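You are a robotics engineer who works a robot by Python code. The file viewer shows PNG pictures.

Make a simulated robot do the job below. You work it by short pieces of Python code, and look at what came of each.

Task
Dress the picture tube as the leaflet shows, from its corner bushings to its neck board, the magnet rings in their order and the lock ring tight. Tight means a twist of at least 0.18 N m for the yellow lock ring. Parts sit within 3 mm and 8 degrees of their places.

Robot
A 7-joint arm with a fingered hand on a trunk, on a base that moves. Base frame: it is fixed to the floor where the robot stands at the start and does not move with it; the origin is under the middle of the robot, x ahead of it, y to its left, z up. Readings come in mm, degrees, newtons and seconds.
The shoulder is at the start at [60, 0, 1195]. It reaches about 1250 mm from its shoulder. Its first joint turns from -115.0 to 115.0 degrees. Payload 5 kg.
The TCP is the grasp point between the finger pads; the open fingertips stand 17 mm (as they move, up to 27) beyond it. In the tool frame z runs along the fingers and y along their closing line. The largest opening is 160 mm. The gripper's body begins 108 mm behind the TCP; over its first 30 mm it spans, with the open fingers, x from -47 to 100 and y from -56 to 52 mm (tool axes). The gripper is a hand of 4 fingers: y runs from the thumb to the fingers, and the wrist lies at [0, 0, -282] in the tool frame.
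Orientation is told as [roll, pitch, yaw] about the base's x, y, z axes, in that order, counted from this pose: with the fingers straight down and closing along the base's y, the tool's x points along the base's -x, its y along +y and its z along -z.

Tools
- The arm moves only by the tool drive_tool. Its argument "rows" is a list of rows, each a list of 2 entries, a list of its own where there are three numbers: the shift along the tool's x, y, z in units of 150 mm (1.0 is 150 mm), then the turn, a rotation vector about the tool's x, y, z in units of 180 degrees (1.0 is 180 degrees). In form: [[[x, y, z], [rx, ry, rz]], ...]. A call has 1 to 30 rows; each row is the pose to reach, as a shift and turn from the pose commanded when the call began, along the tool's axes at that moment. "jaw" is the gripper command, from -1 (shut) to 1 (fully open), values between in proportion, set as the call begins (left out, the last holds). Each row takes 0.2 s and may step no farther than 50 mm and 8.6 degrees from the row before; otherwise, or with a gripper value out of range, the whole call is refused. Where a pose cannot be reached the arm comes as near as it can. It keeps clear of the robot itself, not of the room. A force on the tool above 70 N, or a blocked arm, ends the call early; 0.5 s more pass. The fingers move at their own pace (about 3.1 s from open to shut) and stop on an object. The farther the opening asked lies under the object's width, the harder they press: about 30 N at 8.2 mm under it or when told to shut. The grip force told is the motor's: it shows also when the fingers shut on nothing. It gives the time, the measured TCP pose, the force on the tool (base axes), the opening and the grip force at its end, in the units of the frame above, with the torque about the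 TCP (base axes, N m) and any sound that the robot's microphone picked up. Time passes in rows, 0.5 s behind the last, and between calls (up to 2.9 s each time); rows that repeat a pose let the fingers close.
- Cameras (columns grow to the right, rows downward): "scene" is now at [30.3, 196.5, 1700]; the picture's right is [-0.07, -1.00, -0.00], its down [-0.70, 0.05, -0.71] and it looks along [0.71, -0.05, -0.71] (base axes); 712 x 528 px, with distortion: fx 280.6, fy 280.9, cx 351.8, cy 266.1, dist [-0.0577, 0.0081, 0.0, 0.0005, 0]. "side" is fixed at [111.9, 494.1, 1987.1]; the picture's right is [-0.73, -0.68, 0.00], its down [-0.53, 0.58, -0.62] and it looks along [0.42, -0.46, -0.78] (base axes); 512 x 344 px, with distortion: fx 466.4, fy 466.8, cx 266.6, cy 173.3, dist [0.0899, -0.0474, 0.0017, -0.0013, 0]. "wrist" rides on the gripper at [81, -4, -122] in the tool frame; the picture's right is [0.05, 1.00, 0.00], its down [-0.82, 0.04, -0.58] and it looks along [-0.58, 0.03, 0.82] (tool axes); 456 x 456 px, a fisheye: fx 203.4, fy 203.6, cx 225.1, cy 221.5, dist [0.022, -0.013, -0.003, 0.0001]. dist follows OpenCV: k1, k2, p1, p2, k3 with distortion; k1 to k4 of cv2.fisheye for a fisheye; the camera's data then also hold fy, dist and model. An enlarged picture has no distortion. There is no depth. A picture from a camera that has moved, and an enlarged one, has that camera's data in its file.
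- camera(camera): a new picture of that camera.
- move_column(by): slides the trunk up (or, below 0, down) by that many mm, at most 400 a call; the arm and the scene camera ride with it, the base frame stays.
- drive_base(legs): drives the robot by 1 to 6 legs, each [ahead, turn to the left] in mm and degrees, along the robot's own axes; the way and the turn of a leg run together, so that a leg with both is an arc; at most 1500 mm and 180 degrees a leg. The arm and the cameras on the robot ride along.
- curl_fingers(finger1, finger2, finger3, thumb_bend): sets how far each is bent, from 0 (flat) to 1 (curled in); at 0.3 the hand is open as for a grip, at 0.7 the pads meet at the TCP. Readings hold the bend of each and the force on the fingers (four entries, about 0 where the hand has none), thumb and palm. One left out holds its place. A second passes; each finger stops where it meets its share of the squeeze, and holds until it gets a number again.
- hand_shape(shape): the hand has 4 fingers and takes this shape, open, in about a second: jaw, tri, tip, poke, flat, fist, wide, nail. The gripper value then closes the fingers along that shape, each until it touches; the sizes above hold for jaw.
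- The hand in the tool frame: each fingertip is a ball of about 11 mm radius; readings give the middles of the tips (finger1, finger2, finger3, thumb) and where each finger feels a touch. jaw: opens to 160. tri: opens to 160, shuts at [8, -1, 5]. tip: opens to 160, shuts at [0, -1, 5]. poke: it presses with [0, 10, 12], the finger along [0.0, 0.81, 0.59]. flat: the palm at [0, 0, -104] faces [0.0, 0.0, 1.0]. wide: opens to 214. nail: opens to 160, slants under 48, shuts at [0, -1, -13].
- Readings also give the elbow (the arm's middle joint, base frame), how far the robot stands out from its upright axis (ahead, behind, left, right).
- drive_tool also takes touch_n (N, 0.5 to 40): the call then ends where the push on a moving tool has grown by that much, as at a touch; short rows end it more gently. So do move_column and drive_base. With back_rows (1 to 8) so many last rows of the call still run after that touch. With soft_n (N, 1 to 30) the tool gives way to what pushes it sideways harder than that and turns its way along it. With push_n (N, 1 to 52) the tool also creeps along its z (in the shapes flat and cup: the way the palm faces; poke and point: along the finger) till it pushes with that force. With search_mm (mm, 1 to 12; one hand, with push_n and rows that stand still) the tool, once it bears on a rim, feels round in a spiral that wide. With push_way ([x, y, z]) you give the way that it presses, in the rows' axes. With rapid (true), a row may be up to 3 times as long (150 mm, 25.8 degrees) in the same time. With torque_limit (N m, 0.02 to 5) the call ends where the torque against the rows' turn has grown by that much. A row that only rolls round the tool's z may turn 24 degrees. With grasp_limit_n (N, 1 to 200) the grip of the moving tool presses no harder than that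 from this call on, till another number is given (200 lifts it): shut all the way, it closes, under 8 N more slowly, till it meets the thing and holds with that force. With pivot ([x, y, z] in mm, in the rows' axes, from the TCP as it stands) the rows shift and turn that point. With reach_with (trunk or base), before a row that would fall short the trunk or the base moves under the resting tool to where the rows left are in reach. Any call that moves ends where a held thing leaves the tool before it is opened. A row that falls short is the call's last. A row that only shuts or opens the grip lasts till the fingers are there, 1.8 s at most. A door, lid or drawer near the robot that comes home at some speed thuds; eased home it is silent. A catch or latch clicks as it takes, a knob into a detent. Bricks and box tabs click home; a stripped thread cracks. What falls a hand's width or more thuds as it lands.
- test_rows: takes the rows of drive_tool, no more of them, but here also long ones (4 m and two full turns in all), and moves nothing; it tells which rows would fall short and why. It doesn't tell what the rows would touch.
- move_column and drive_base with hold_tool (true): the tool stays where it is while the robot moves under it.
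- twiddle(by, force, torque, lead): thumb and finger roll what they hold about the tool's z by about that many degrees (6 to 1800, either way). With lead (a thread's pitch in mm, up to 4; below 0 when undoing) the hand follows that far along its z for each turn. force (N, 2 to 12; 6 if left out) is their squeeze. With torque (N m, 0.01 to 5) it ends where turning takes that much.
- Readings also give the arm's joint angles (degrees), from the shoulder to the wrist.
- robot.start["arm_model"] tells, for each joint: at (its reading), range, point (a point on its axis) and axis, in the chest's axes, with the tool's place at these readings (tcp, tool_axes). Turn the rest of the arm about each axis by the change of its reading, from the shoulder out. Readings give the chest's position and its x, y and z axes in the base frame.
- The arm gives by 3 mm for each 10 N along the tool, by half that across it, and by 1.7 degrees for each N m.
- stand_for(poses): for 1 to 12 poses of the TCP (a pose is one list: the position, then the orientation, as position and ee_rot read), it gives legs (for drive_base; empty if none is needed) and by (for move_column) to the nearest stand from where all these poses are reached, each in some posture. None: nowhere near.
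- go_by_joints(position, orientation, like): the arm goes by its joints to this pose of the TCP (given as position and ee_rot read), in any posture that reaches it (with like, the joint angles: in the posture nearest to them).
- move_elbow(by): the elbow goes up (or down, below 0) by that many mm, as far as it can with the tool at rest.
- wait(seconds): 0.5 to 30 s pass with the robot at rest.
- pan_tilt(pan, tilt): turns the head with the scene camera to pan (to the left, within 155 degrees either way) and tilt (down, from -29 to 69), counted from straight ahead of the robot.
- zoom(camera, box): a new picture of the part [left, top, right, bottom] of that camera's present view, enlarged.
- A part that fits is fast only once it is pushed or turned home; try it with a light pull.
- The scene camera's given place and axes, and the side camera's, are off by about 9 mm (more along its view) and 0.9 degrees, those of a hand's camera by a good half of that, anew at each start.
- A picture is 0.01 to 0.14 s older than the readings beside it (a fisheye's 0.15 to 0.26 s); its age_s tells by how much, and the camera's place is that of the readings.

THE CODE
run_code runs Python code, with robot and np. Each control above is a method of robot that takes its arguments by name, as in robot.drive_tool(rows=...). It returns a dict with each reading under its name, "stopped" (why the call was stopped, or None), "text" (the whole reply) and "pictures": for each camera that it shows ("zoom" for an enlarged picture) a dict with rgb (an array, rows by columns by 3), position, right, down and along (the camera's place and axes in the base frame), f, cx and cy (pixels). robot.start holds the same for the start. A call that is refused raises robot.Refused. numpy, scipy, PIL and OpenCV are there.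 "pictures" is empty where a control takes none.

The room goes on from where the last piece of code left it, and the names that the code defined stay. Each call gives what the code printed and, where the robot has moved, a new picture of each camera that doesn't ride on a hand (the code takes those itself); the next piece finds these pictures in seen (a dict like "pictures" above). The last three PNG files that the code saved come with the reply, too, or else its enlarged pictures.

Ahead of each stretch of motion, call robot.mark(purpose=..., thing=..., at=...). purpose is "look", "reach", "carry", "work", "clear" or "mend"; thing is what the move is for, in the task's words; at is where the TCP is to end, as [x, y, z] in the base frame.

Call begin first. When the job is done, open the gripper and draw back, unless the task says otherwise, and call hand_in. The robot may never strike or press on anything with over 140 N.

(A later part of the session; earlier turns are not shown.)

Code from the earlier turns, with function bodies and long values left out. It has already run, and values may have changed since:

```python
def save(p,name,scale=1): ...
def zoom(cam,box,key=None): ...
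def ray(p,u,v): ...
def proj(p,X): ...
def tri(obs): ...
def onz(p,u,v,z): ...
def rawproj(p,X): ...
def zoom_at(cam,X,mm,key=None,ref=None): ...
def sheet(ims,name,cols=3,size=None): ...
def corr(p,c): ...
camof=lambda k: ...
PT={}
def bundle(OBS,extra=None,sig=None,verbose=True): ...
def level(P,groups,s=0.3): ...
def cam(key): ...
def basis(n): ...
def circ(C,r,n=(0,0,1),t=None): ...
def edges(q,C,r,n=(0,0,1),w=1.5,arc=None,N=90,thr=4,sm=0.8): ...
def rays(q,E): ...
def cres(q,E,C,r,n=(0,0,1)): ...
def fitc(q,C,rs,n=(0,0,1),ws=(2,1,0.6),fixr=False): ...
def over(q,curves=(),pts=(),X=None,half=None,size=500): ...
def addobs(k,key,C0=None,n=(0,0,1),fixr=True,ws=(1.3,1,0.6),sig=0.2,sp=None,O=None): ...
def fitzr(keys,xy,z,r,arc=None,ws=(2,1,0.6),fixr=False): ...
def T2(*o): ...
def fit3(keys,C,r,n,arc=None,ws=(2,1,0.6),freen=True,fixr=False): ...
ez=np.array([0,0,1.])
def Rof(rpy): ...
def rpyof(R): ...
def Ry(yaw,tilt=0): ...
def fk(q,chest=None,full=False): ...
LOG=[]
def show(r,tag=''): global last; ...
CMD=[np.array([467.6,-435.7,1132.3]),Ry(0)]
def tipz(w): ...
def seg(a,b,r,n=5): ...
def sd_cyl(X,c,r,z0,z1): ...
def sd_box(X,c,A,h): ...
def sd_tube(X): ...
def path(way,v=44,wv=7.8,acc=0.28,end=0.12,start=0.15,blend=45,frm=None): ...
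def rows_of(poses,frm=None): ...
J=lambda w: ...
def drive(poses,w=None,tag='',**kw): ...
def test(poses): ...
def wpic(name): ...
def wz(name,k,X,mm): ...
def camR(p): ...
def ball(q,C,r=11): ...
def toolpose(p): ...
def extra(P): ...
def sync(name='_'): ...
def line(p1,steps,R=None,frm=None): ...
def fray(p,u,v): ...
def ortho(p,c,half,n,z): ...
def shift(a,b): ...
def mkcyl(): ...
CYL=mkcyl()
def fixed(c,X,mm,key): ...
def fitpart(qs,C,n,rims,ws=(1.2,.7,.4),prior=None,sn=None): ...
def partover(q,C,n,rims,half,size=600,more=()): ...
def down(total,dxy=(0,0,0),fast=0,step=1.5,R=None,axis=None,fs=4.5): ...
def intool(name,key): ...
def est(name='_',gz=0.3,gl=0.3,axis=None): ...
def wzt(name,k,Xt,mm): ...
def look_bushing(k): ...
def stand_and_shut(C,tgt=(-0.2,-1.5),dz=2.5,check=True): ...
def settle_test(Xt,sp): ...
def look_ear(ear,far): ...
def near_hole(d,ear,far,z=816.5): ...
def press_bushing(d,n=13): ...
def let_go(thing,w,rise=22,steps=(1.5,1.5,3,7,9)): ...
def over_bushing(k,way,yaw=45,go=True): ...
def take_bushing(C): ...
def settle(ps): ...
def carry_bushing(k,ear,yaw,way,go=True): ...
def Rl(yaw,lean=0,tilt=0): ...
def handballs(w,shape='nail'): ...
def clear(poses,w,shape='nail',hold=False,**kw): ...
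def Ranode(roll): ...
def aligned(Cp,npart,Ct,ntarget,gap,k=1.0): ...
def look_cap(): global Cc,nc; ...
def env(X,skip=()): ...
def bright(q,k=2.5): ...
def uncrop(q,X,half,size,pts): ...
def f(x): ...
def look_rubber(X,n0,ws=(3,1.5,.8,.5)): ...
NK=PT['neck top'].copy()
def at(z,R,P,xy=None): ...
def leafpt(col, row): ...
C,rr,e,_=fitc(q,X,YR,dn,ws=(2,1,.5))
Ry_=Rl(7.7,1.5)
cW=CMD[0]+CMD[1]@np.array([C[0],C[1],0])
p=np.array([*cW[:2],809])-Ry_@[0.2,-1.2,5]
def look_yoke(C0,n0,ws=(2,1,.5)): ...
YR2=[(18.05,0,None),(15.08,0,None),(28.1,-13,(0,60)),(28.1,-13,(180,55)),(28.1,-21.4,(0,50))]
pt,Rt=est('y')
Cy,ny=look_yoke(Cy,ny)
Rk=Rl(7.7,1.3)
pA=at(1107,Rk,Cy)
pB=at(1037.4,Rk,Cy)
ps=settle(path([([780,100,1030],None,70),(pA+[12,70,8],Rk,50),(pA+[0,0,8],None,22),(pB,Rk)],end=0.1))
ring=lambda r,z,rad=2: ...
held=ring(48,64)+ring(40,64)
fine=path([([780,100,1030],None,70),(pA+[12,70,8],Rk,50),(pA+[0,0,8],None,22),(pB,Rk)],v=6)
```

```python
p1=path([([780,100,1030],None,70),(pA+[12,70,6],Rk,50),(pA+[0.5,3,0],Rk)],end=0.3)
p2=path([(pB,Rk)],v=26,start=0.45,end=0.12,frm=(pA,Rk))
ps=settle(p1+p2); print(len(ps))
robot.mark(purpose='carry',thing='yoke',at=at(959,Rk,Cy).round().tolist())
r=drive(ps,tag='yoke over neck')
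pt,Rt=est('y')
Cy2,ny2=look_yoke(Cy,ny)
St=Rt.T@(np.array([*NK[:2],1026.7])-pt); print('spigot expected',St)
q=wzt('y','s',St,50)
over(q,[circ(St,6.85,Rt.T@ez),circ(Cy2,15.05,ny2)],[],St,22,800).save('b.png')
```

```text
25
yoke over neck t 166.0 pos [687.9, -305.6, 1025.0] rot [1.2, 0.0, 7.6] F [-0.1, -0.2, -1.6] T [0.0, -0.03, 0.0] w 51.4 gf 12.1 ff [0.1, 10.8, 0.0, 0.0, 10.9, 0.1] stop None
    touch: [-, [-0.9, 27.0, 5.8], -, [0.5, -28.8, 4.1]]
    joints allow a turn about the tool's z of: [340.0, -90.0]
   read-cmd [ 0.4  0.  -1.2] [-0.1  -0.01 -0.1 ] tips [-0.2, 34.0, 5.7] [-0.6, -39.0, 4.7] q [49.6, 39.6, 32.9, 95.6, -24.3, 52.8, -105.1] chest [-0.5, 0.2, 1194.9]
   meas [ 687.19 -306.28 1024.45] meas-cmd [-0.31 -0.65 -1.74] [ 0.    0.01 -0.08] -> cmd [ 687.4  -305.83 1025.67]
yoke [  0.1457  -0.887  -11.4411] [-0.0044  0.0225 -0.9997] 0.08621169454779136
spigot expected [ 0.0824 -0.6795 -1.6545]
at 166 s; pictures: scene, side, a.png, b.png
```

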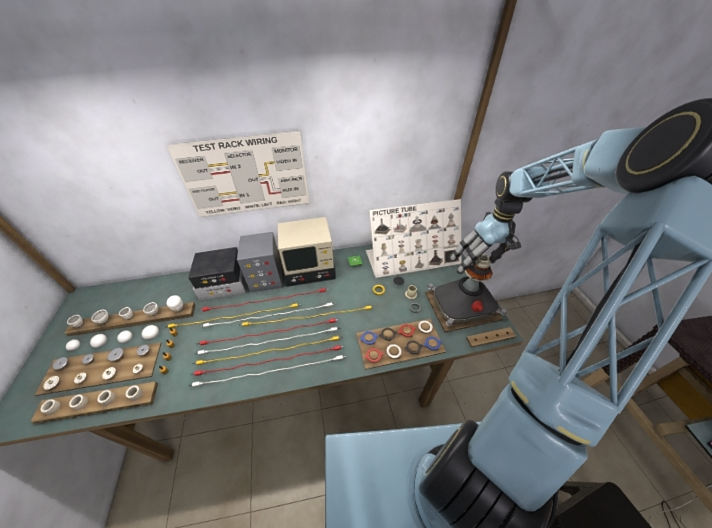

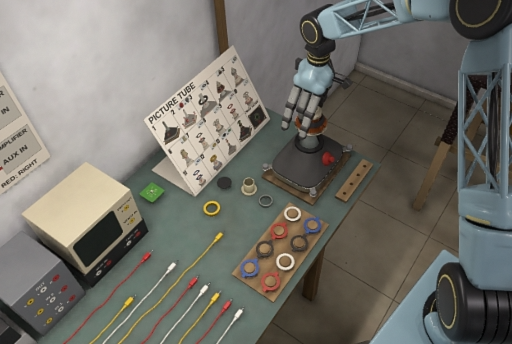

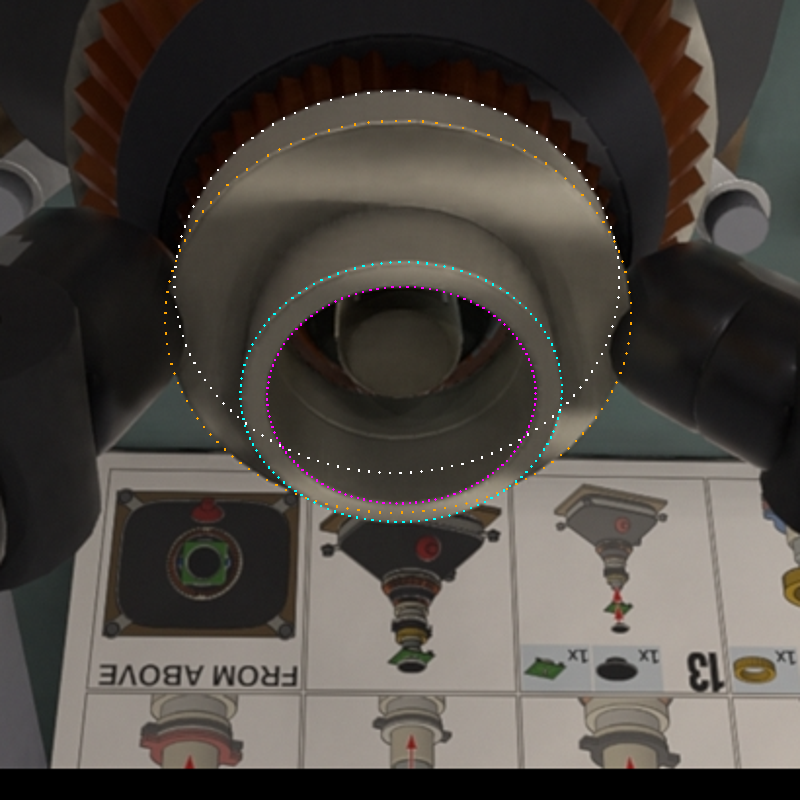

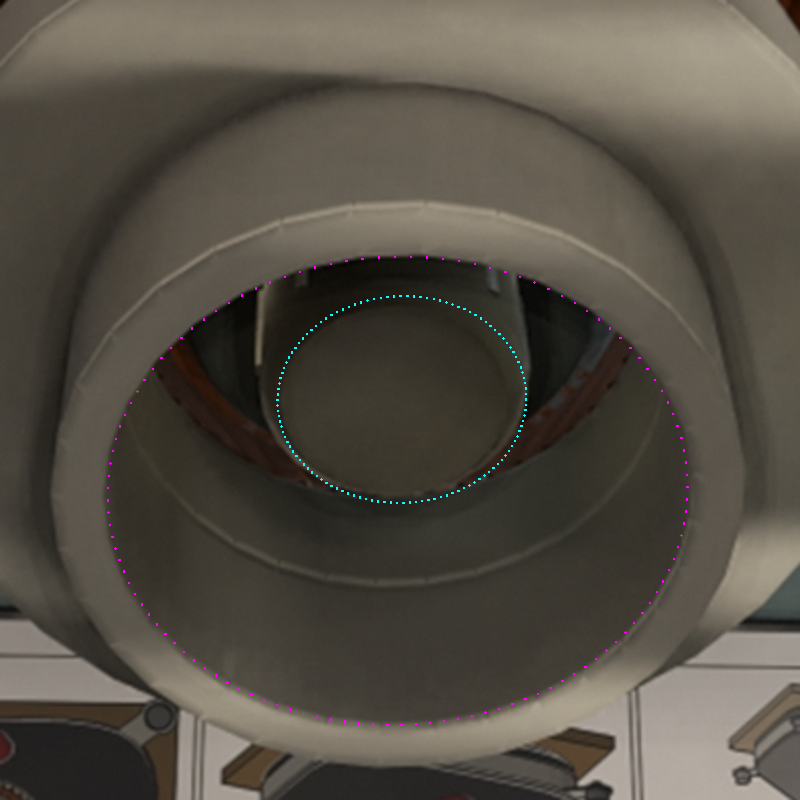

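```python
r=drive(down(82,dxy=CMD[1]@np.array([0.15,0,0]),fast=72),tag='yoke down',touch_n=6)
pt,Rt=est('y',gz=1)
Cy3,ny3=look_yoke(Cy2,ny2)
print('yoke top',pt+Rt@Cy3,Rt@ny3)
```

```text
yoke down t 171.3 pos [686.9, -305.0, 947.1] rot [1.2, 0.0, 7.6] F [0.2, 0.5, -0.8] T [0.02, -0.01, 0.02] w 51.5 gf 12.2 ff [0.0, 11.8, 0.0, 0.0, 11.8, 0.0] stop stopped in row 23: the force on the tool changed by as much as was asked; the commanded pose now lies on the row's line, as far along as the tool got
    touch: [-, [-0.8, 27.0, 6.0], -, [2.0, -28.4, 4.4]]
    joints allow a turn about the tool's z of: [340.0, -90.0]
    stopped in row 23: the force on the tool changed by as much as was asked; the commanded pose now lies on the row's line, as far along as the tool got
   read-cmd [-0.4  0.8  3.9] [-0.1  -0.01 -0.08] tips [-0.5, 35.1, 6.5] [-0.6, -39.0, 4.7] q [47.4, 44.9, 29.8, 97.0, -27.3, 46.2, -103.0] chest [-0.6, 0.3, 1194.9]
   meas [ 686.84 -306.19  946.52] meas-cmd [-0.42 -0.34  3.35] [-0.05 -0.02 -0.05] -> cmd [ 687.13 -305.95  946.52]
yoke [ -0.0761  -0.6627 -11.5704] [-0.0056  0.0224 -0.9997] 0.08718088342596964
yoke top [ 687.1776 -306.9766  958.0737] [0.0052 0.0006 1.    ]
at 171 s; pictures: scene, side, a.png
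```

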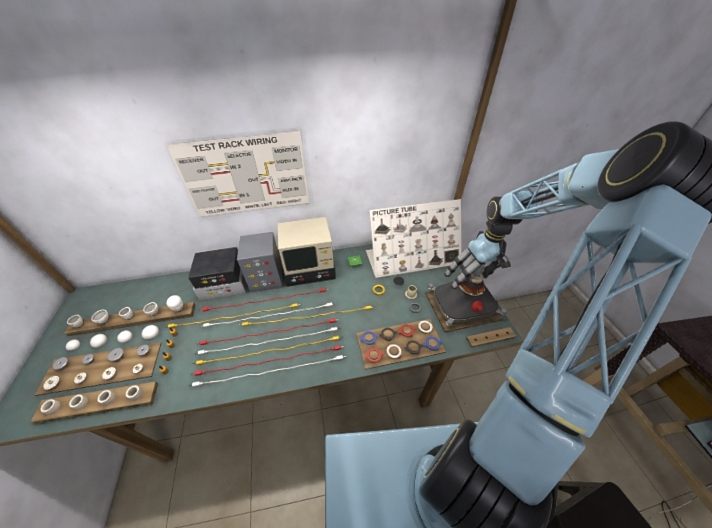

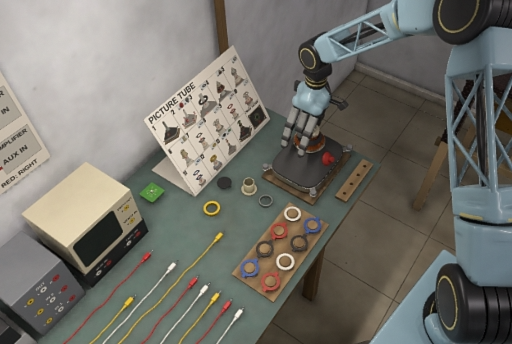

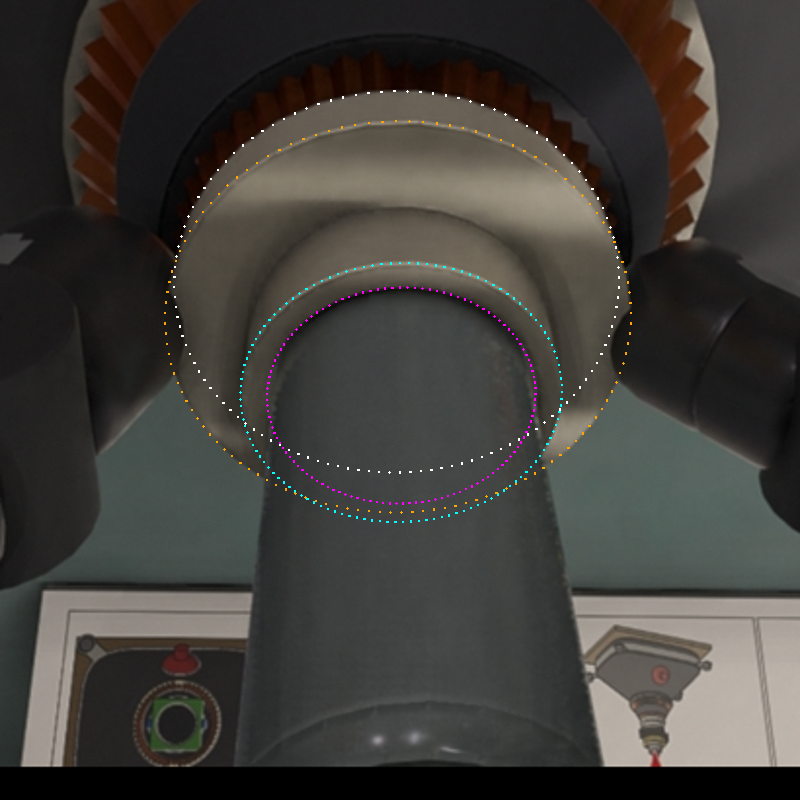

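```python
NK=np.array(NK,float); print(NK)
for i,(r_,zt) in enumerate([(50,903),(43,915),(35,927),(28.1,945),(18.1,958)]): CYL['seat_yoke%d'%i]=(NK,r_,893,zt)
def leave(p1,R1,via=None,ztop=1066,slow=(1.5,2,5),v=44):
    """from the neck: up past the spigot, over, and down to p1"""
    p0=CMD[0].copy(); a=line(p0+[0,0,sum(slow)],slow)
    d=np.array([*(np.array(p1)-p0)[:2],0.]); L=np.linalg.norm(d); d/=L
    way=[([p0[0],p0[1],ztop],CMD[1],22),(np.array([p0[0],p0[1],ztop])+d*min(110,L*.55),None,50)]+(via or [])+[(np.array(p1)+[0,0,110],R1,70),(p1,R1)]
    return way,a
Rc=Rl(7.7,1.5); MID=np.array([0,-1.2,5.1])
pC=np.array([*PT['clamp'][:2],798])-Rc@MID*[1,1,0]
way,a=leave(pC,Rc)
ps=settle(a+path(way,frm=a[-1],start=0.3,end=0.1)); fine=a+path(way,frm=a[-1],v=6)
print(len(ps)); print(np.array([p for p,_ in ps]).round(0)); print(clear(fine[6:],62,'tip',n=6))
g=(pC-[0,0,21],Rc); print(clear(g,62,'tip',n=8)); print(clear(g,40,'tip',hold=True,skip=['clamp'],n=8)); test(ps)
fixed('side',PT['clamp'],90,'d_cl'); fixed('scene',PT['clamp'],90,'s_cl')
sheet([over(cam(k),[circ(PT['clamp'],21.5),circ(PT['clamp'],18.5)],[],PT['clamp'],40,500) for k in('d_cl','s_cl')],'a.png')
```

```text
[ 687.3093 -306.7793 1026.6636]
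20
[[ 687. -306.  948.]
 [ 687. -306.  950.]
 [ 687. -306.  955.]
 [ 687. -306.  967.]
 [ 687. -306.  992.]
 [ 687. -306. 1027.]
 [ 687. -295. 1064.]
 [ 688. -253. 1066.]
 [ 689. -212. 1060.]
 [ 690. -180. 1034.]
 [ 691. -159.  999.]
 [ 691. -138.  963.]
 [ 692. -122.  924.]
 [ 692. -111.  884.]
 [ 692. -107.  845.]
 [ 692. -107.  818.]
 [ 692. -107.  802.]
 [ 692. -107.  798.]
 [ 692. -107.  798.]
 [ 692. -107.  798.]]
[(11.1, 'pinch', 'seat_yoke3', 0), (11.9, 'fingers', 'tube', 82), (13.4, 'pinch', 'seat_yoke4', 0), (16.5, 'pinch', 'neck', 0), (18.5, 'pinch', 'clamp', 82), (21.0, 'pinch', 'spigot', 22)]
[(-0.9, 'fingers', 'tube', 0), (0.1, 'pinch', 'table', 0), (9.3, 'pinch', 'clamp', 0), (11.0, 'fingers', 'table', 0), (11.2, 'fingers', 'tubeboard', 0), (16.1, 'pinch', 'tubeboard', 0), (18.3, 'fingers', 'clamp', 0), (18.4, 'idle', 'table', 0)]
[(0.4, 'pinch', 'table', 0), (3.8, 'idle', 'table', 0), (5.6, 'fingers', 'tube', 0), (11.3, 'fingers', 'table', 0), (21.2, 'fingers', 'tubeboard', 0), (22.9, 'idle', 'ringboard', 0), (27.1, 'pinch', 'tubeboard', 0), (34.9, 'idle', 'red1', 0)]
every row is in reach
fingertips at the last pose, as now bent (base frame): [[649.0, -13.0, 798.0], [687.0, -71.0, 794.0], [709.0, -8.0, 797.0], [697.0, -145.0, 794.0]]
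at 171 s; pictures: scene, side, a.png
```

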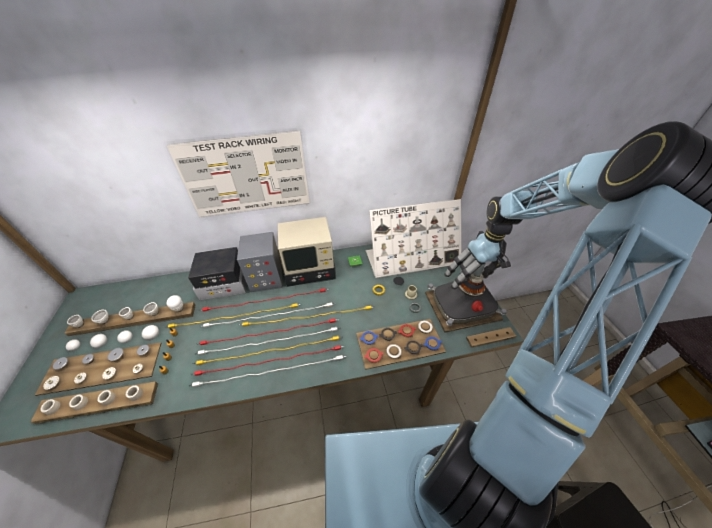

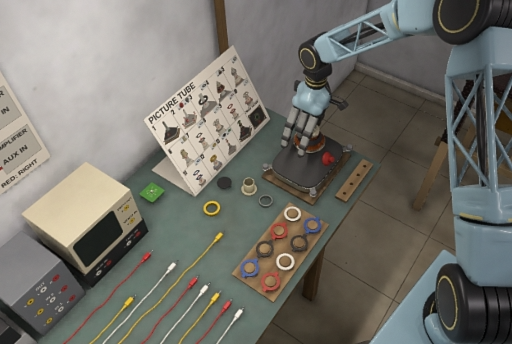

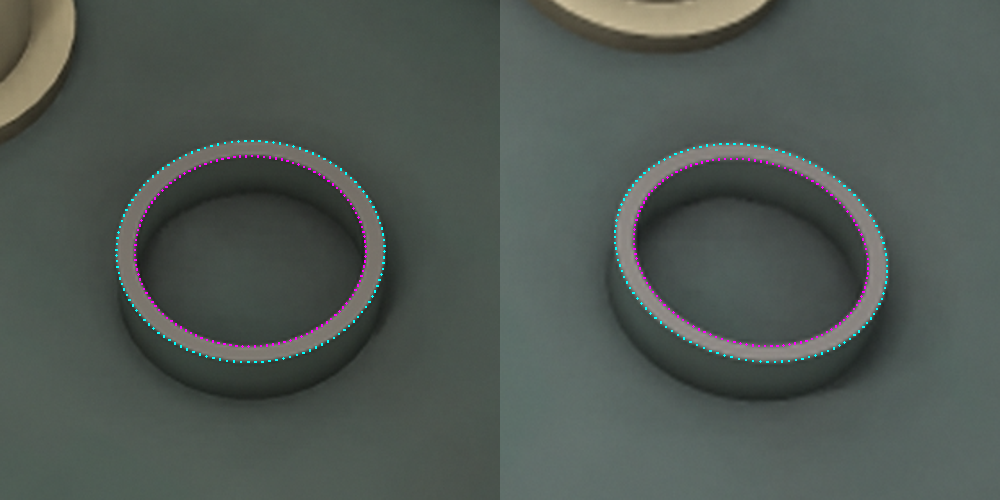

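```python
def scan(name,z,wo,wh,yaws,lean=1.5,skip=(),shape='tip',tilt=0):
    for y in yaws:
        R=Rl(y,lean,tilt); g=(np.array([*PT[name][:2],z])-R@MID*[1,1,0],R)
        a=clear(g,wo,shape,skip=['table',name,*skip],n=2); b=clear(g,wh,shape,hold=True,skip=['table',name,*skip],n=2)
        print(name,y,[x[:3] for x in a],[x[:3] for x in b])
scan('clamp',777,60,40,range(-80,101,10))
```

```text
clamp -80 [(-8.7, 'fingers', 'sleeve'), (0.6, 'pinch', 'sleeveb')] [(-7.4, 'idle', 'sleeve'), (-2.4, 'fingers', 'sleeve')]
clamp -70 [(-1.6, 'fingers', 'sleeve'), (3.6, 'pinch', 'sleeveb')] [(-11.6, 'idle', 'sleeve'), (-1.4, 'idle', 'sleeveb')]
clamp -60 [(4.7, 'idle', 'bcap'), (7.4, 'fingers', 'sleeve')] [(-6.1, 'idle', 'sleeve'), (0.8, 'idle', 'sleeveb')]
clamp -50 [(9.7, 'idle', 'bcap'), (14.6, 'pinch', 'sleeveb')] [(4.2, 'idle', 'sleeve'), (8.4, 'idle', 'sleeveb')]
clamp -40 [(19.5, 'fingers', 'ringboard'), (21.2, 'pinch', 'ringboard')] [(15.4, 'idle', 'sleeve'), (19.4, 'idle', 'sleeveb')]
clamp -30 [(14.2, 'fingers', 'tube'), (18.1, 'idle', 'yellow')] [(18.9, 'fingers', 'tube'), (24.6, 'idle', 'yellow')]
clamp -20 [(7.6, 'fingers', 'tube'), (17.1, 'fingers', 'tubeboard')] [(12.9, 'fingers', 'tube'), (22.6, 'idle', 'yellow')]
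clamp -10 [(2.9, 'fingers', 'tube'), (14.1, 'fingers', 'tubeboard')] [(8.6, 'fingers', 'tube'), (22.9, 'fingers', 'tubeboard')]
clamp 0 [(0.3, 'fingers', 'tube'), (12.4, 'fingers', 'tubeboard')] [(6.1, 'fingers', 'tube'), (21.5, 'fingers', 'tubeboard')]
clamp 10 [(-0.3, 'fingers', 'tube'), (12.1, 'fingers', 'tubeboard')] [(5.6, 'fingers', 'tube'), (19.3, 'idle', 'ringboard')]
clamp 20 [(1.3, 'fingers', 'tube'), (13.0, 'fingers', 'tubeboard')] [(4.9, 'idle', 'ringboard'), (7.0, 'fingers', 'tube')]
clamp 30 [(4.9, 'idle', 'red1'), (6.0, 'fingers', 'tube')] [(-2.5, 'idle', 'ringboard'), (-2.3, 'idle', 'red1')]
clamp 40 [(-1.1, 'idle', 'red1'), (4.2, 'idle', 'red1tab1')] [(-13.8, 'idle', 'red1'), (-2.5, 'idle', 'ringboard')]
clamp 50 [(-1.1, 'idle', 'red1'), (8.3, 'fingers', 'earFL')] [(-13.2, 'idle', 'red1'), (-2.5, 'idle', 'ringboard')]
clamp 60 [(-1.1, 'idle', 'red1'), (3.5, 'idle', 'red1tab-1')] [(-9.4, 'idle', 'red1tab-1'), (-8.1, 'idle', 'red1')]
clamp 70 [(-4.3, 'fingers', 'sleeve'), (-1.1, 'idle', 'red1')] [(-15.7, 'idle', 'white1'), (-9.4, 'idle', 'red1')]
clamp 80 [(-13.3, 'fingers', 'sleeve'), (-1.5, 'pinch', 'sleeveb')] [(-15.7, 'idle', 'white1'), (-15.5, 'idle', 'red1')]
clamp 90 [(-13.6, 'fingers', 'sleeve'), (-2.6, 'pinch', 'sleeveb')] [(-15.7, 'idle', 'white1'), (-9.7, 'fingers', 'sleeve')]
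clamp 100 [(-13.5, 'fingers', 'sleeve'), (-1.6, 'pinch', 'sleeveb')] [(-8.8, 'idle', 'white1'), (-7.2, 'fingers', 'sleeve')]
at 171 s; pictures: none, as the robot has not moved
```

```python
scan('sleeve',798,52,34,range(-60,61,15),skip=['sleeveb','clamp'])
for k in ['black1','black2','white1','red1','red2','white2','blue1','blue2']:
    scan(k,782,68,49,[-37.3,52.7],skip=[k+'tab1',k+'tab-1','clamp','sleeve','sleeveb','ringboard'])
Rc=Rl(-36,1.5)
pC=np.array([*PT['clamp'][:2],798])-Rc@MID*[1,1,0]
way,a=leave(pC,Rc)
ps=settle(a+path(way,frm=a[-1],start=0.3,end=0.1)); fine=a+path(way,frm=a[-1],v=6,wv=2)
print(len(ps)); print(clear(fine[6:],62,'tip',n=6)); test(ps)
```

```text
sleeve -60 [(9.9, 'idle', 'leaflet'), (19.6, 'pinch', 'bcap')] [(11.2, 'idle', 'bcap'), (15.3, 'idle', 'leaflet')]
sleeve -45 [(17.6, 'idle', 'leaflet'), (21.7, 'pinch', 'bcap')] [(10.5, 'idle', 'bcap'), (21.7, 'idle', 'leaflet')]
sleeve -30 [(13.8, 'fingers', 'seat_earFL'), (13.9, 'fingers', 'earFL')] [(10.7, 'idle', 'bcap'), (16.2, 'fingers', 'earFL')]
sleeve -15 [(0.9, 'fingers', 'seat_earFL'), (3.5, 'fingers', 'earFL')] [(6.4, 'fingers', 'seat_earFL'), (7.7, 'fingers', 'earFL')]
sleeve 0 [(-3.9, 'fingers', 'seat_earFL'), (0.8, 'fingers', 'earFL')] [(3.2, 'fingers', 'seat_earFL'), (5.2, 'fingers', 'earFL')]
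sleeve 15 [(4.5, 'fingers', 'seat_earFL'), (6.1, 'fingers', 'earFL')] [(9.0, 'fingers', 'seat_earFL'), (9.8, 'fingers', 'earFL')]
sleeve 30 [(17.9, 'fingers', 'earFL'), (18.3, 'fingers', 'seat_earFL')] [(19.6, 'fingers', 'earFL'), (20.1, 'fingers', 'seat_earFL')]
sleeve 45 [(30.1, 'fingers', 'earFL'), (33.1, 'fingers', 'seat_earFL')] [(31.6, 'fingers', 'earFL'), (32.8, 'fingers', 'seat_earFL')]
sleeve 60 [(38.3, 'idle', 'ringboard'), (39.0, 'idle', 'red1')] [(36.5, 'idle', 'ringboard'), (41.0, 'fingers', 'earFL')]
black1 -37.3 [(13.1, 'fingers', 'black2'), (13.2, 'pinch', 'white2')] [(10.3, 'idle', 'blue1'), (13.5, 'pinch', 'red1tab1')]
black1 52.7 [(4.1, 'idle', 'red2tab1'), (5.7, 'idle', 'red2')] [(-8.0, 'idle', 'red2'), (-1.3, 'idle', 'red2tab-1')]
black2 -37.3 [(4.1, 'idle', 'black1tab1'), (5.6, 'idle', 'black1')] [(-8.1, 'idle', 'black1'), (-1.4, 'idle', 'black1tab-1')]
black2 52.7 [(13.0, 'fingers', 'white1'), (13.2, 'pinch', 'red1')] [(10.4, 'idle', 'white2'), (13.6, 'pinch', 'blue2tab1')]
white1 -37.3 [(13.3, 'pinch', 'blue2'), (13.8, 'fingers', 'blue2')] [(10.3, 'idle', 'red1'), (14.4, 'fingers', 'blue2')]
white1 52.7 [(4.1, 'idle', 'black2tab1'), (5.6, 'idle', 'black2')] [(-8.1, 'idle', 'black2'), (-1.4, 'idle', 'black2tab-1')]
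red1 -37.3 [(13.0, 'fingers', 'blue2'), (13.2, 'pinch', 'black2')] [(10.2, 'idle', 'black1'), (14.2, 'fingers', 'black2')]
red1 52.7 [(5.6, 'idle', 'white2'), (5.8, 'idle', 'red2tab-1')] [(-8.2, 'idle', 'white2'), (5.1, 'idle', 'black2tab1')]
red2 -37.3 [(14.3, 'pinch', 'blue1'), (14.7, 'pinch', 'white2')] [(5.0, 'idle', 'blue1tab1'), (10.9, 'idle', 'blue1')]
red2 52.7 [(12.9, 'fingers', 'black1'), (13.3, 'pinch', 'blue1')] [(14.3, 'fingers', 'blue1'), (15.1, 'pinch', 'blue1')]
white2 -37.3 [(4.1, 'idle', 'blue1tab1'), (5.7, 'idle', 'blue1')] [(-8.0, 'idle', 'blue1'), (-1.4, 'idle', 'blue1tab-1')]
white2 52.7 [(13.0, 'fingers', 'red1'), (13.2, 'pinch', 'black1')] [(10.4, 'idle', 'red2'), (13.7, 'pinch', 'black2tab1')]
blue1 -37.3 [(13.0, 'fingers', 'white2'), (13.2, 'pinch', 'red2')] [(13.5, 'pinch', 'black1tab1'), (14.3, 'fingers', 'red2')]
blue1 52.7 [(14.3, 'pinch', 'red2'), (14.8, 'pinch', 'black1')] [(5.0, 'idle', 'red2tab1'), (11.0, 'idle', 'red2')]
blue2 -37.3 [(4.1, 'idle', 'red1tab1'), (5.6, 'idle', 'red1')] [(-8.0, 'idle', 'red1'), (-1.4, 'idle', 'red1tab-1')]
blue2 52.7 [(5.1, 'fingers', 'seat_earNL'), (7.5, 'fingers', 'earNL')] [(8.9, 'fingers', 'seat_earNL'), (10.4, 'idle', 'black2')]
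20
[(11.1, 'pinch', 'seat_yoke3', 0), (13.4, 'pinch', 'seat_yoke4', 0), (16.5, 'pinch', 'neck', 0), (18.5, 'pinch', 'clamp', 82), (21.0, 'pinch', 'spigot', 23), (21.1, 'pinch', 'table', 82)]
every row is in reach
fingertips at the last pose, as now bent (base frame): [[726.0, -9.0, 798.0], [714.0, -78.0, 794.0], [773.0, -47.0, 797.0], [670.0, -138.0, 794.0]]
at 171 s; pictures: scene, side
```

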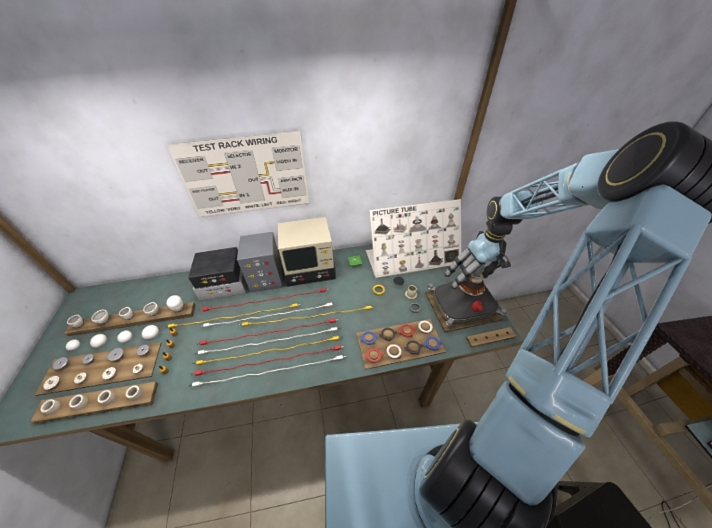

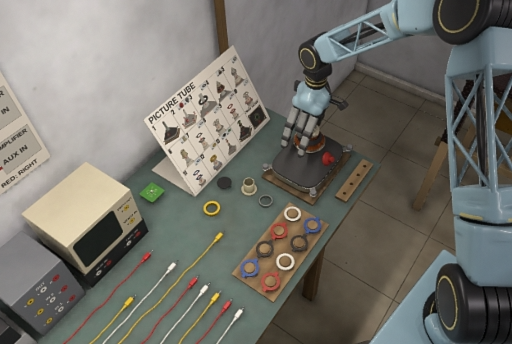

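```python
r=let_go('yoke',62,rise=22)
pt,Rt=est('y')
C4,n4=look_yoke(Rt.T@(np.array([*NK[:2],958.3])-pt),Rt.T@ez); print('yoke top now',pt+Rt@C4,Rt@n4)
def leave(p1,R1,ztop=1066,hi=110,via=None):
    p0=CMD[0].copy(); d=np.array([*(np.array(p1)-p0)[:2],0.]); L=np.linalg.norm(d); d/=L
    return [([p0[0],p0[1],ztop],CMD[1],22),(np.array([p0[0],p0[1],ztop])+d*min(110,L*.55),None,50)]+(via or [])+[(np.array(p1)+[0,0,hi],R1,70),(p1,R1)]
way=leave(pC,Rc); ps=settle(path(way,start=0.3,end=0.1)); c=clear(path(way,v=6,wv=2),62,'tip',n=4); print(c)
assert c[0][0]>8
robot.mark(purpose='reach',thing='grey clamp ring',at=(pC-[0,0,21]).round().tolist())
r=drive(ps,tag='to clamp')
pt,Rt=est('c')
Ct=Rt.T@(PT['clamp']-pt); nt=Rt.T@ez
q=wzt('c','z',Ct,80); CR=[(21.4,0,None),(18.45,0,None)]
C,rs,e,Es=fitc(q,Ct,[(21.4,),(18.45,)],nt,ws=(2.5,1,.5)); print('plane fit',C,rs,e,'exp',Ct)
Cc,nc,e=fitpart([q],C,nt,CR); print(Cc,nc,e,'world',pt+Rt@Cc)
partover(q,Cc,nc,CR,38,800).save('b.png')
```

```text
let go t 172.7 pos [687.5, -304.6, 968.2] rot [1.2, 0.0, 7.6] F [0.3, -1.2, 0.3] T [0.0, 0.03, -0.02] w 61.8 gf 0.0 ff [0.1, 0.1, 0.1, 0.0, 0.0, 0.0] stop None
    joints allow a turn about the tool's z of: [340.0, -90.0]
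   read-cmd [ 0.4  1.4 -0.3] [-0.09 -0.01 -0.07] tips [-0.1, 41.5, 6.8] [0.2, -43.5, 4.1] q [48.0, 43.3, 30.6, 96.9, -26.4, 47.8, -103.6] chest [-0.6, 0.2, 1194.9]
   meas [ 687.18 -305.31  967.19] meas-cmd [ 0.05  0.64 -1.33] [-0.04 -0.03 -0.06] -> cmd [ 687.14 -305.76  968.12]
yoke [-0.0316 -1.3172  8.3191] [-0.0165  0.0223 -0.9996] 0.09615979811069472
yoke top now [ 687.35   -306.6526  959.3121] [0.0154 0.0019 0.9999]
[(11.3, 'pinch', 'seat_yoke3', 0), (13.3, 'pinch', 'seat_yoke4', 0), (16.3, 'pinch', 'neck', 0), (18.5, 'pinch', 'clamp', 83)]
to clamp t 176.6 pos [692.0, -106.6, 798.1] rot [1.6, 0.2, -36.0] F [-1.1, 0.1, 0.3] T [0.0, -0.01, -0.01] w 61.9 gf 0.0 ff [0.2, 0.1, 0.0, 0.1, 0.1, 0.0] stop None
    joints allow a turn about the tool's z of: [290.0, -160.0]
   read-cmd [-0.9  1.   0.1] [ 0.2  0.1 -0. ] tips [-0.1, 41.5, 6.8] [0.2, -43.5, 4.1] q [20.8, 50.8, 13.7, 105.9, -21.8, 25.1, -46.3] chest [-0.7, 0.4, 1194.9]
   meas [ 692.61 -106.55  797.72] meas-cmd [-0.31  1.04 -0.28] [0.13 0.07 0.03] -> cmd [ 692.83 -107.28  797.92]
plane fit [ 0.0418 -2.5318 27.4457] [np.float64(19.85302203026805), np.float64(19.853034849231406)] 0.13446523057127208 exp [-0.5904 -2.2331 27.453 ]
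[ 1.3498 -2.632  28.0292] [-0.0008  0.0264 -0.9997] 0.022367975599166205 world [ 690.4995 -107.6222  769.732 ]
at 177 s; pictures: scene, side, a.png, b.png
```

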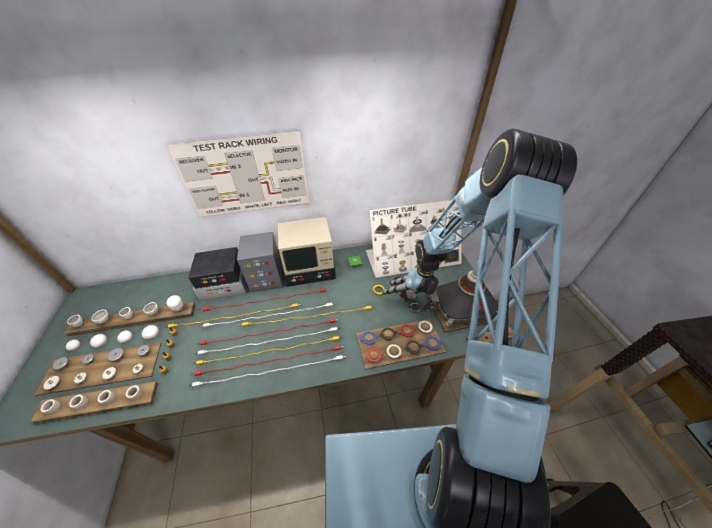

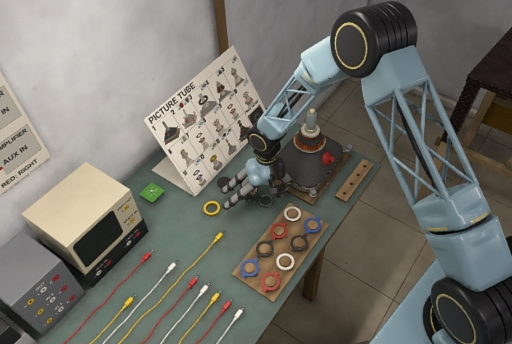

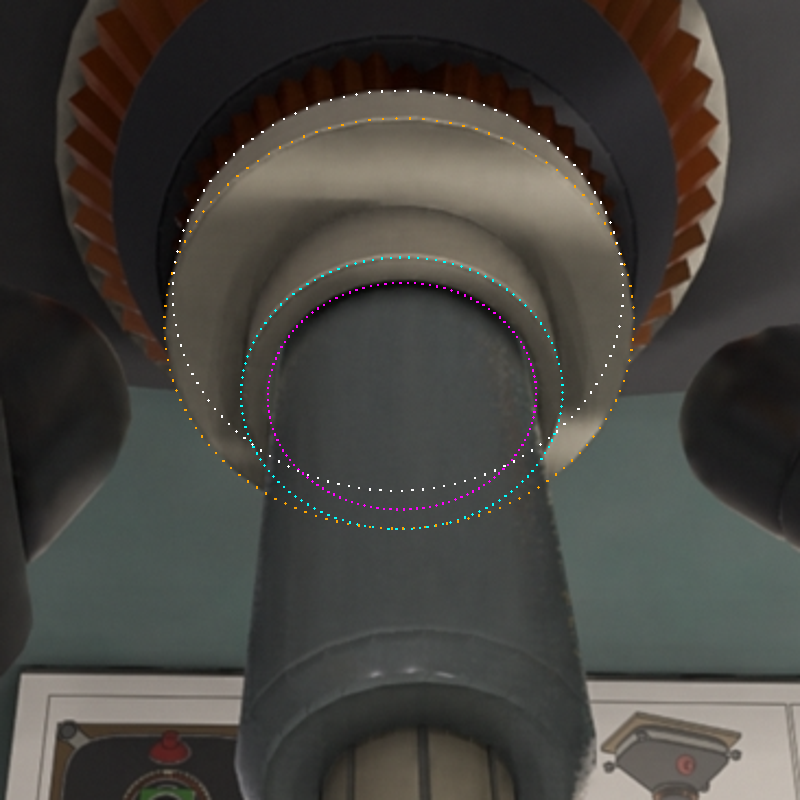

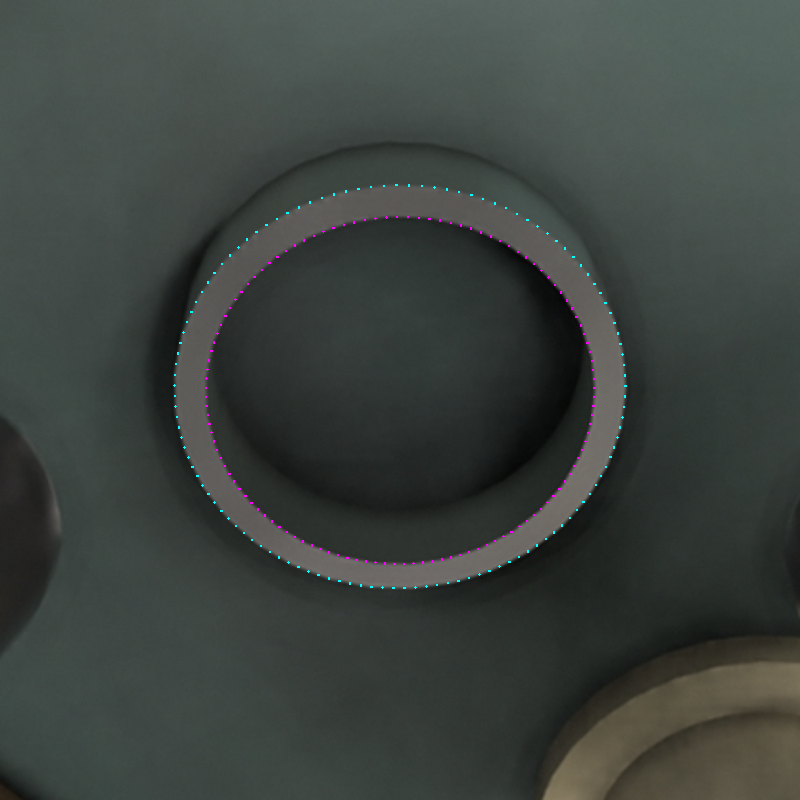

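```python
def grab_pose(Cp,n,zt,xy=(0.2,-1.0)):
    """shift (base) that brings the part's top centre to tool height zt on the pinch centre"""
    return CMD[1]@(np.array(Cp)-np.array([xy[0],xy[1],zt]))
d=grab_pose(Cc,nc,6.4); print(d)
r=drive(line(CMD[0]+d,[6,6,4,2.5,1.5,1,.6]),tag='down to clamp',touch_n=3)
```

```text
[ -1.5614  -0.176  -21.6643]
down to clamp t 178.5 pos [691.3, -107.6, 780.0] rot [1.5, 0.0, -36.0] F [-0.1, -0.2, 0.6] T [-0.04, 0.02, 0.02] w 61.9 gf 0.0 ff [0.0, 0.0, 0.1, 0.0, 0.6, 0.0] stop stopped in row 7: the force on the tool changed by as much as was asked; the commanded pose now lies on the row's line, as far along as the tool got
    touch: [-, -, -, [-2.0, -48.1, 18.4]]
    joints allow a turn about the tool's z of: [290.0, -160.0]
    stopped in row 7: the force on the tool changed by as much as was asked; the commanded pose now lies on the row's line, as far along as the tool got
   read-cmd [ 0.  -0.1  3.7] [-0.03 -0.01 -0.01] tips [-0.1, 41.5, 6.8] [0.2, -43.5, 4.1] q [20.2, 52.7, 12.8, 105.5, -22.3, 23.6, -45.9] chest [-0.7, 0.4, 1194.9]
at 179 s; pictures: scene, side
```

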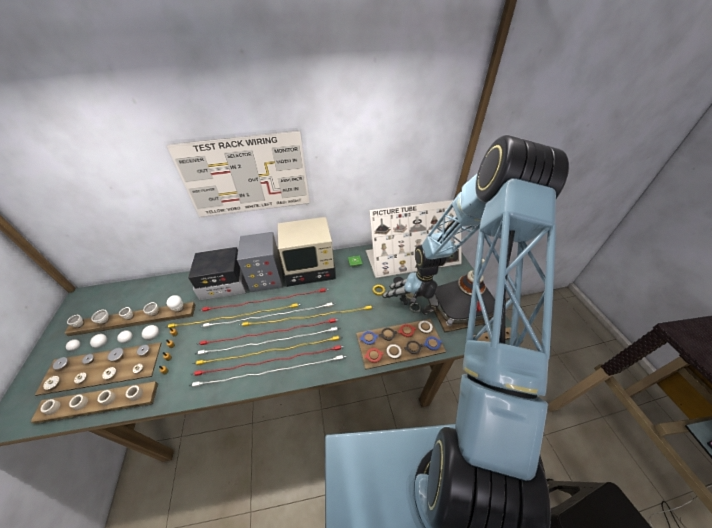

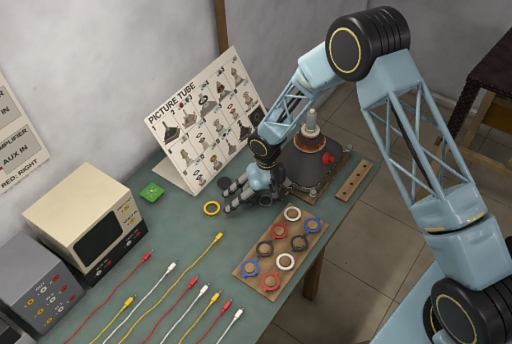

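```python
pt,Rt=est('c',gz=1)
q=wzt('c','z',[0,-1,9],90)
Cc2,nc2,e=fitpart([q],[0.2,-1,9.5],nc,CR,ws=(1.2,.7,.4)); print(Cc2,nc2,e,'world',pt+Rt@Cc2)
partover(q,Cc2,nc2,CR,45,800).save('b.png')
for t,r_ in LOG:
    if r_['stopped'] and 'down' in t: print(t,r_['position'],r_['ee_rot'],r_['grip_width'],[l for l in r_['text'].split('\n') if l.startswith('touch')])
```

```text
meas [ 691.05 -107.1   778.98] meas-cmd [-0.22  0.35  2.73] [0.06 0.01 0.01] -> cmd [ 691.2  -107.35  778.98]
[-0.943  -0.8468 10.2957] [-0.0714  0.0898 -0.9934] 0.09218226131516902 world [ 691.5435 -108.2168  768.6651]
yoke down [686.9, -305.0, 947.1] [1.2, 0.0, 7.6] 51.5 ['touch: [-, [-0.8, 27.0, 6.0], -, [2.0, -28.4, 4.4]]']
down to clamp [691.3, -107.6, 780.0] [1.5, 0.0, -36.0] 61.9 ['touch: [-, -, -, [-2.0, -48.1, 18.4]]']
at 179 s; pictures: b.png
```

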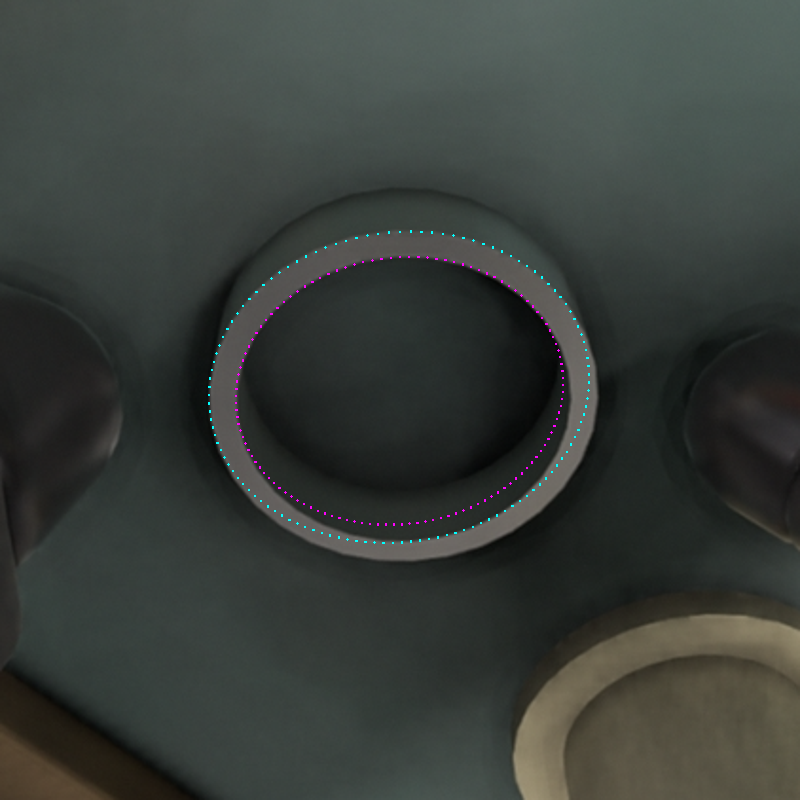

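```python
def bestfit(q,C0,n0,rims,dz=(-2,0,2),dx=(-1.5,0,1.5),dy=(0,),ws=(1.2,.7,.4),sn=None):
    out=[]
    for z in dz:
        for x in dx:
            for y in dy:
                C,n,e=fitpart([q],np.array(C0)+[x,y,z],n0,rims,ws=ws,sn=sn)
                m=sum(len(edges(q,C+n*d_,r_,n,.4,arc,N=50)) for r_,d_,arc in rims)/(50*len(rims))
                out.append((e/max(m,.05)**3,e,m,C,n))
    out.sort(key=lambda t:t[0]); s,e,m,C,n=out[0]; print('fit',C.round(2),n.round(3),'res %.3f found %.2f'%(e,m)); return C,n
Cc2,nc2=bestfit(q,[0,-1,8.5],nc,CR)
partover(q,Cc2,nc2,CR,45,800).save('b.png')
```

```text
fit [-0.34 -0.51  7.59] [-0.002  0.025 -1.   ] res 0.021 found 1.00
at 179 s; pictures: b.png
```

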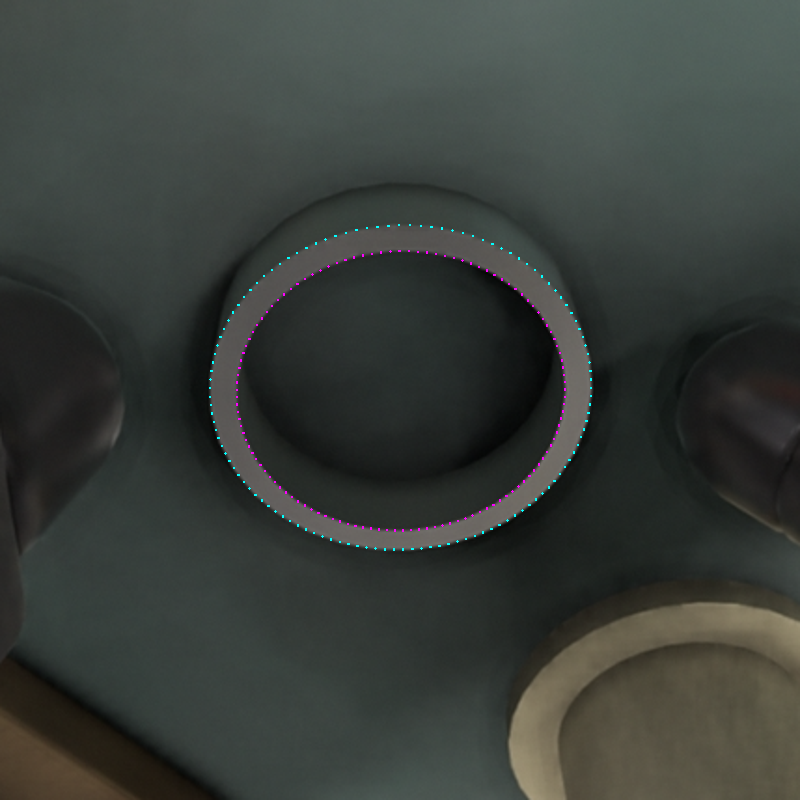

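```python
r=drive([(CMD[0].copy(),CMD[1])],tag='pinch clamp',jaw=-1,grasp_limit_n=9)
robot.mark(purpose='carry',thing='grey clamp ring',at=at(957,CMD[1],Cc2).round().tolist())
r=drive(settle(line(CMD[0]+[0,0,18],[3,6,6,3])),tag='lift')
pt,Rt=est('c')
q=wzt('c','z',[0,-1,8],90)
Cc3,nc3=bestfit(q,Cc2,nc2,CR,dy=(-1,0))
partover(q,Cc3,nc3,CR,45,800).save('b.png')
```

```text
pinch clamp t 180.4 pos [691.2, -107.6, 780.1] rot [1.6, 0.1, -36.0] F [-0.6, -0.2, 1.1] T [0.02, -0.02, 0.0] w 37.4 gf 9.4 ff [0.0, 6.6, 0.1, 0.1, 6.8, 0.0] stop None
    mean force: [-0.1, -0.23, 0.85]
    touch: [-, [0.8, 19.1, 9.0], -, [-0.9, -23.5, 8.2]]
    joints allow a turn about the tool's z of: [290.0, -160.0]
   read-cmd [-0.  -0.3  1.1] [ 0.1   0.01 -0.01] tips [0.1, 26.7, 5.8] [-0.6, -32.0, 4.2] q [20.3, 52.7, 12.8, 105.5, -22.3, 23.6, -46.0] chest [-0.7, 0.4, 1194.9]
lift t 181.8 pos [691.5, -106.4, 796.8] rot [1.6, 0.1, -36.0] F [-0.2, 0.5, -0.1] T [-0.01, 0.03, 0.01] w 30.9 gf 8.9 ff [0.0, 7.7, 0.1, 0.1, 7.2, 0.1] stop None
    touch: [-, [2.5, 21.4, 18.0], -, [-0.4, -19.1, 7.1]]
    joints allow a turn about the tool's z of: [290.0, -160.0]
   read-cmd [ 0.3  0.9 -0.2] [ 0.1   0.01 -0.01] tips [0.3, 22.8, 5.9] [0.1, -27.5, 3.4] q [20.7, 51.0, 13.5, 105.9, -21.9, 24.8, -46.2] chest [-0.6, 0.4, 1194.9]
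   meas [ 691.55 -106.52  795.77] meas-cmd [ 0.34  0.83 -1.21] [0.1  0.04 0.06] -> cmd [ 691.31 -107.1   796.62]
fit [ 1.27 -0.02  3.45] [-0.127  0.117 -0.985] res 0.079 found 0.65
at 182 s; pictures: scene, side, b.png
```

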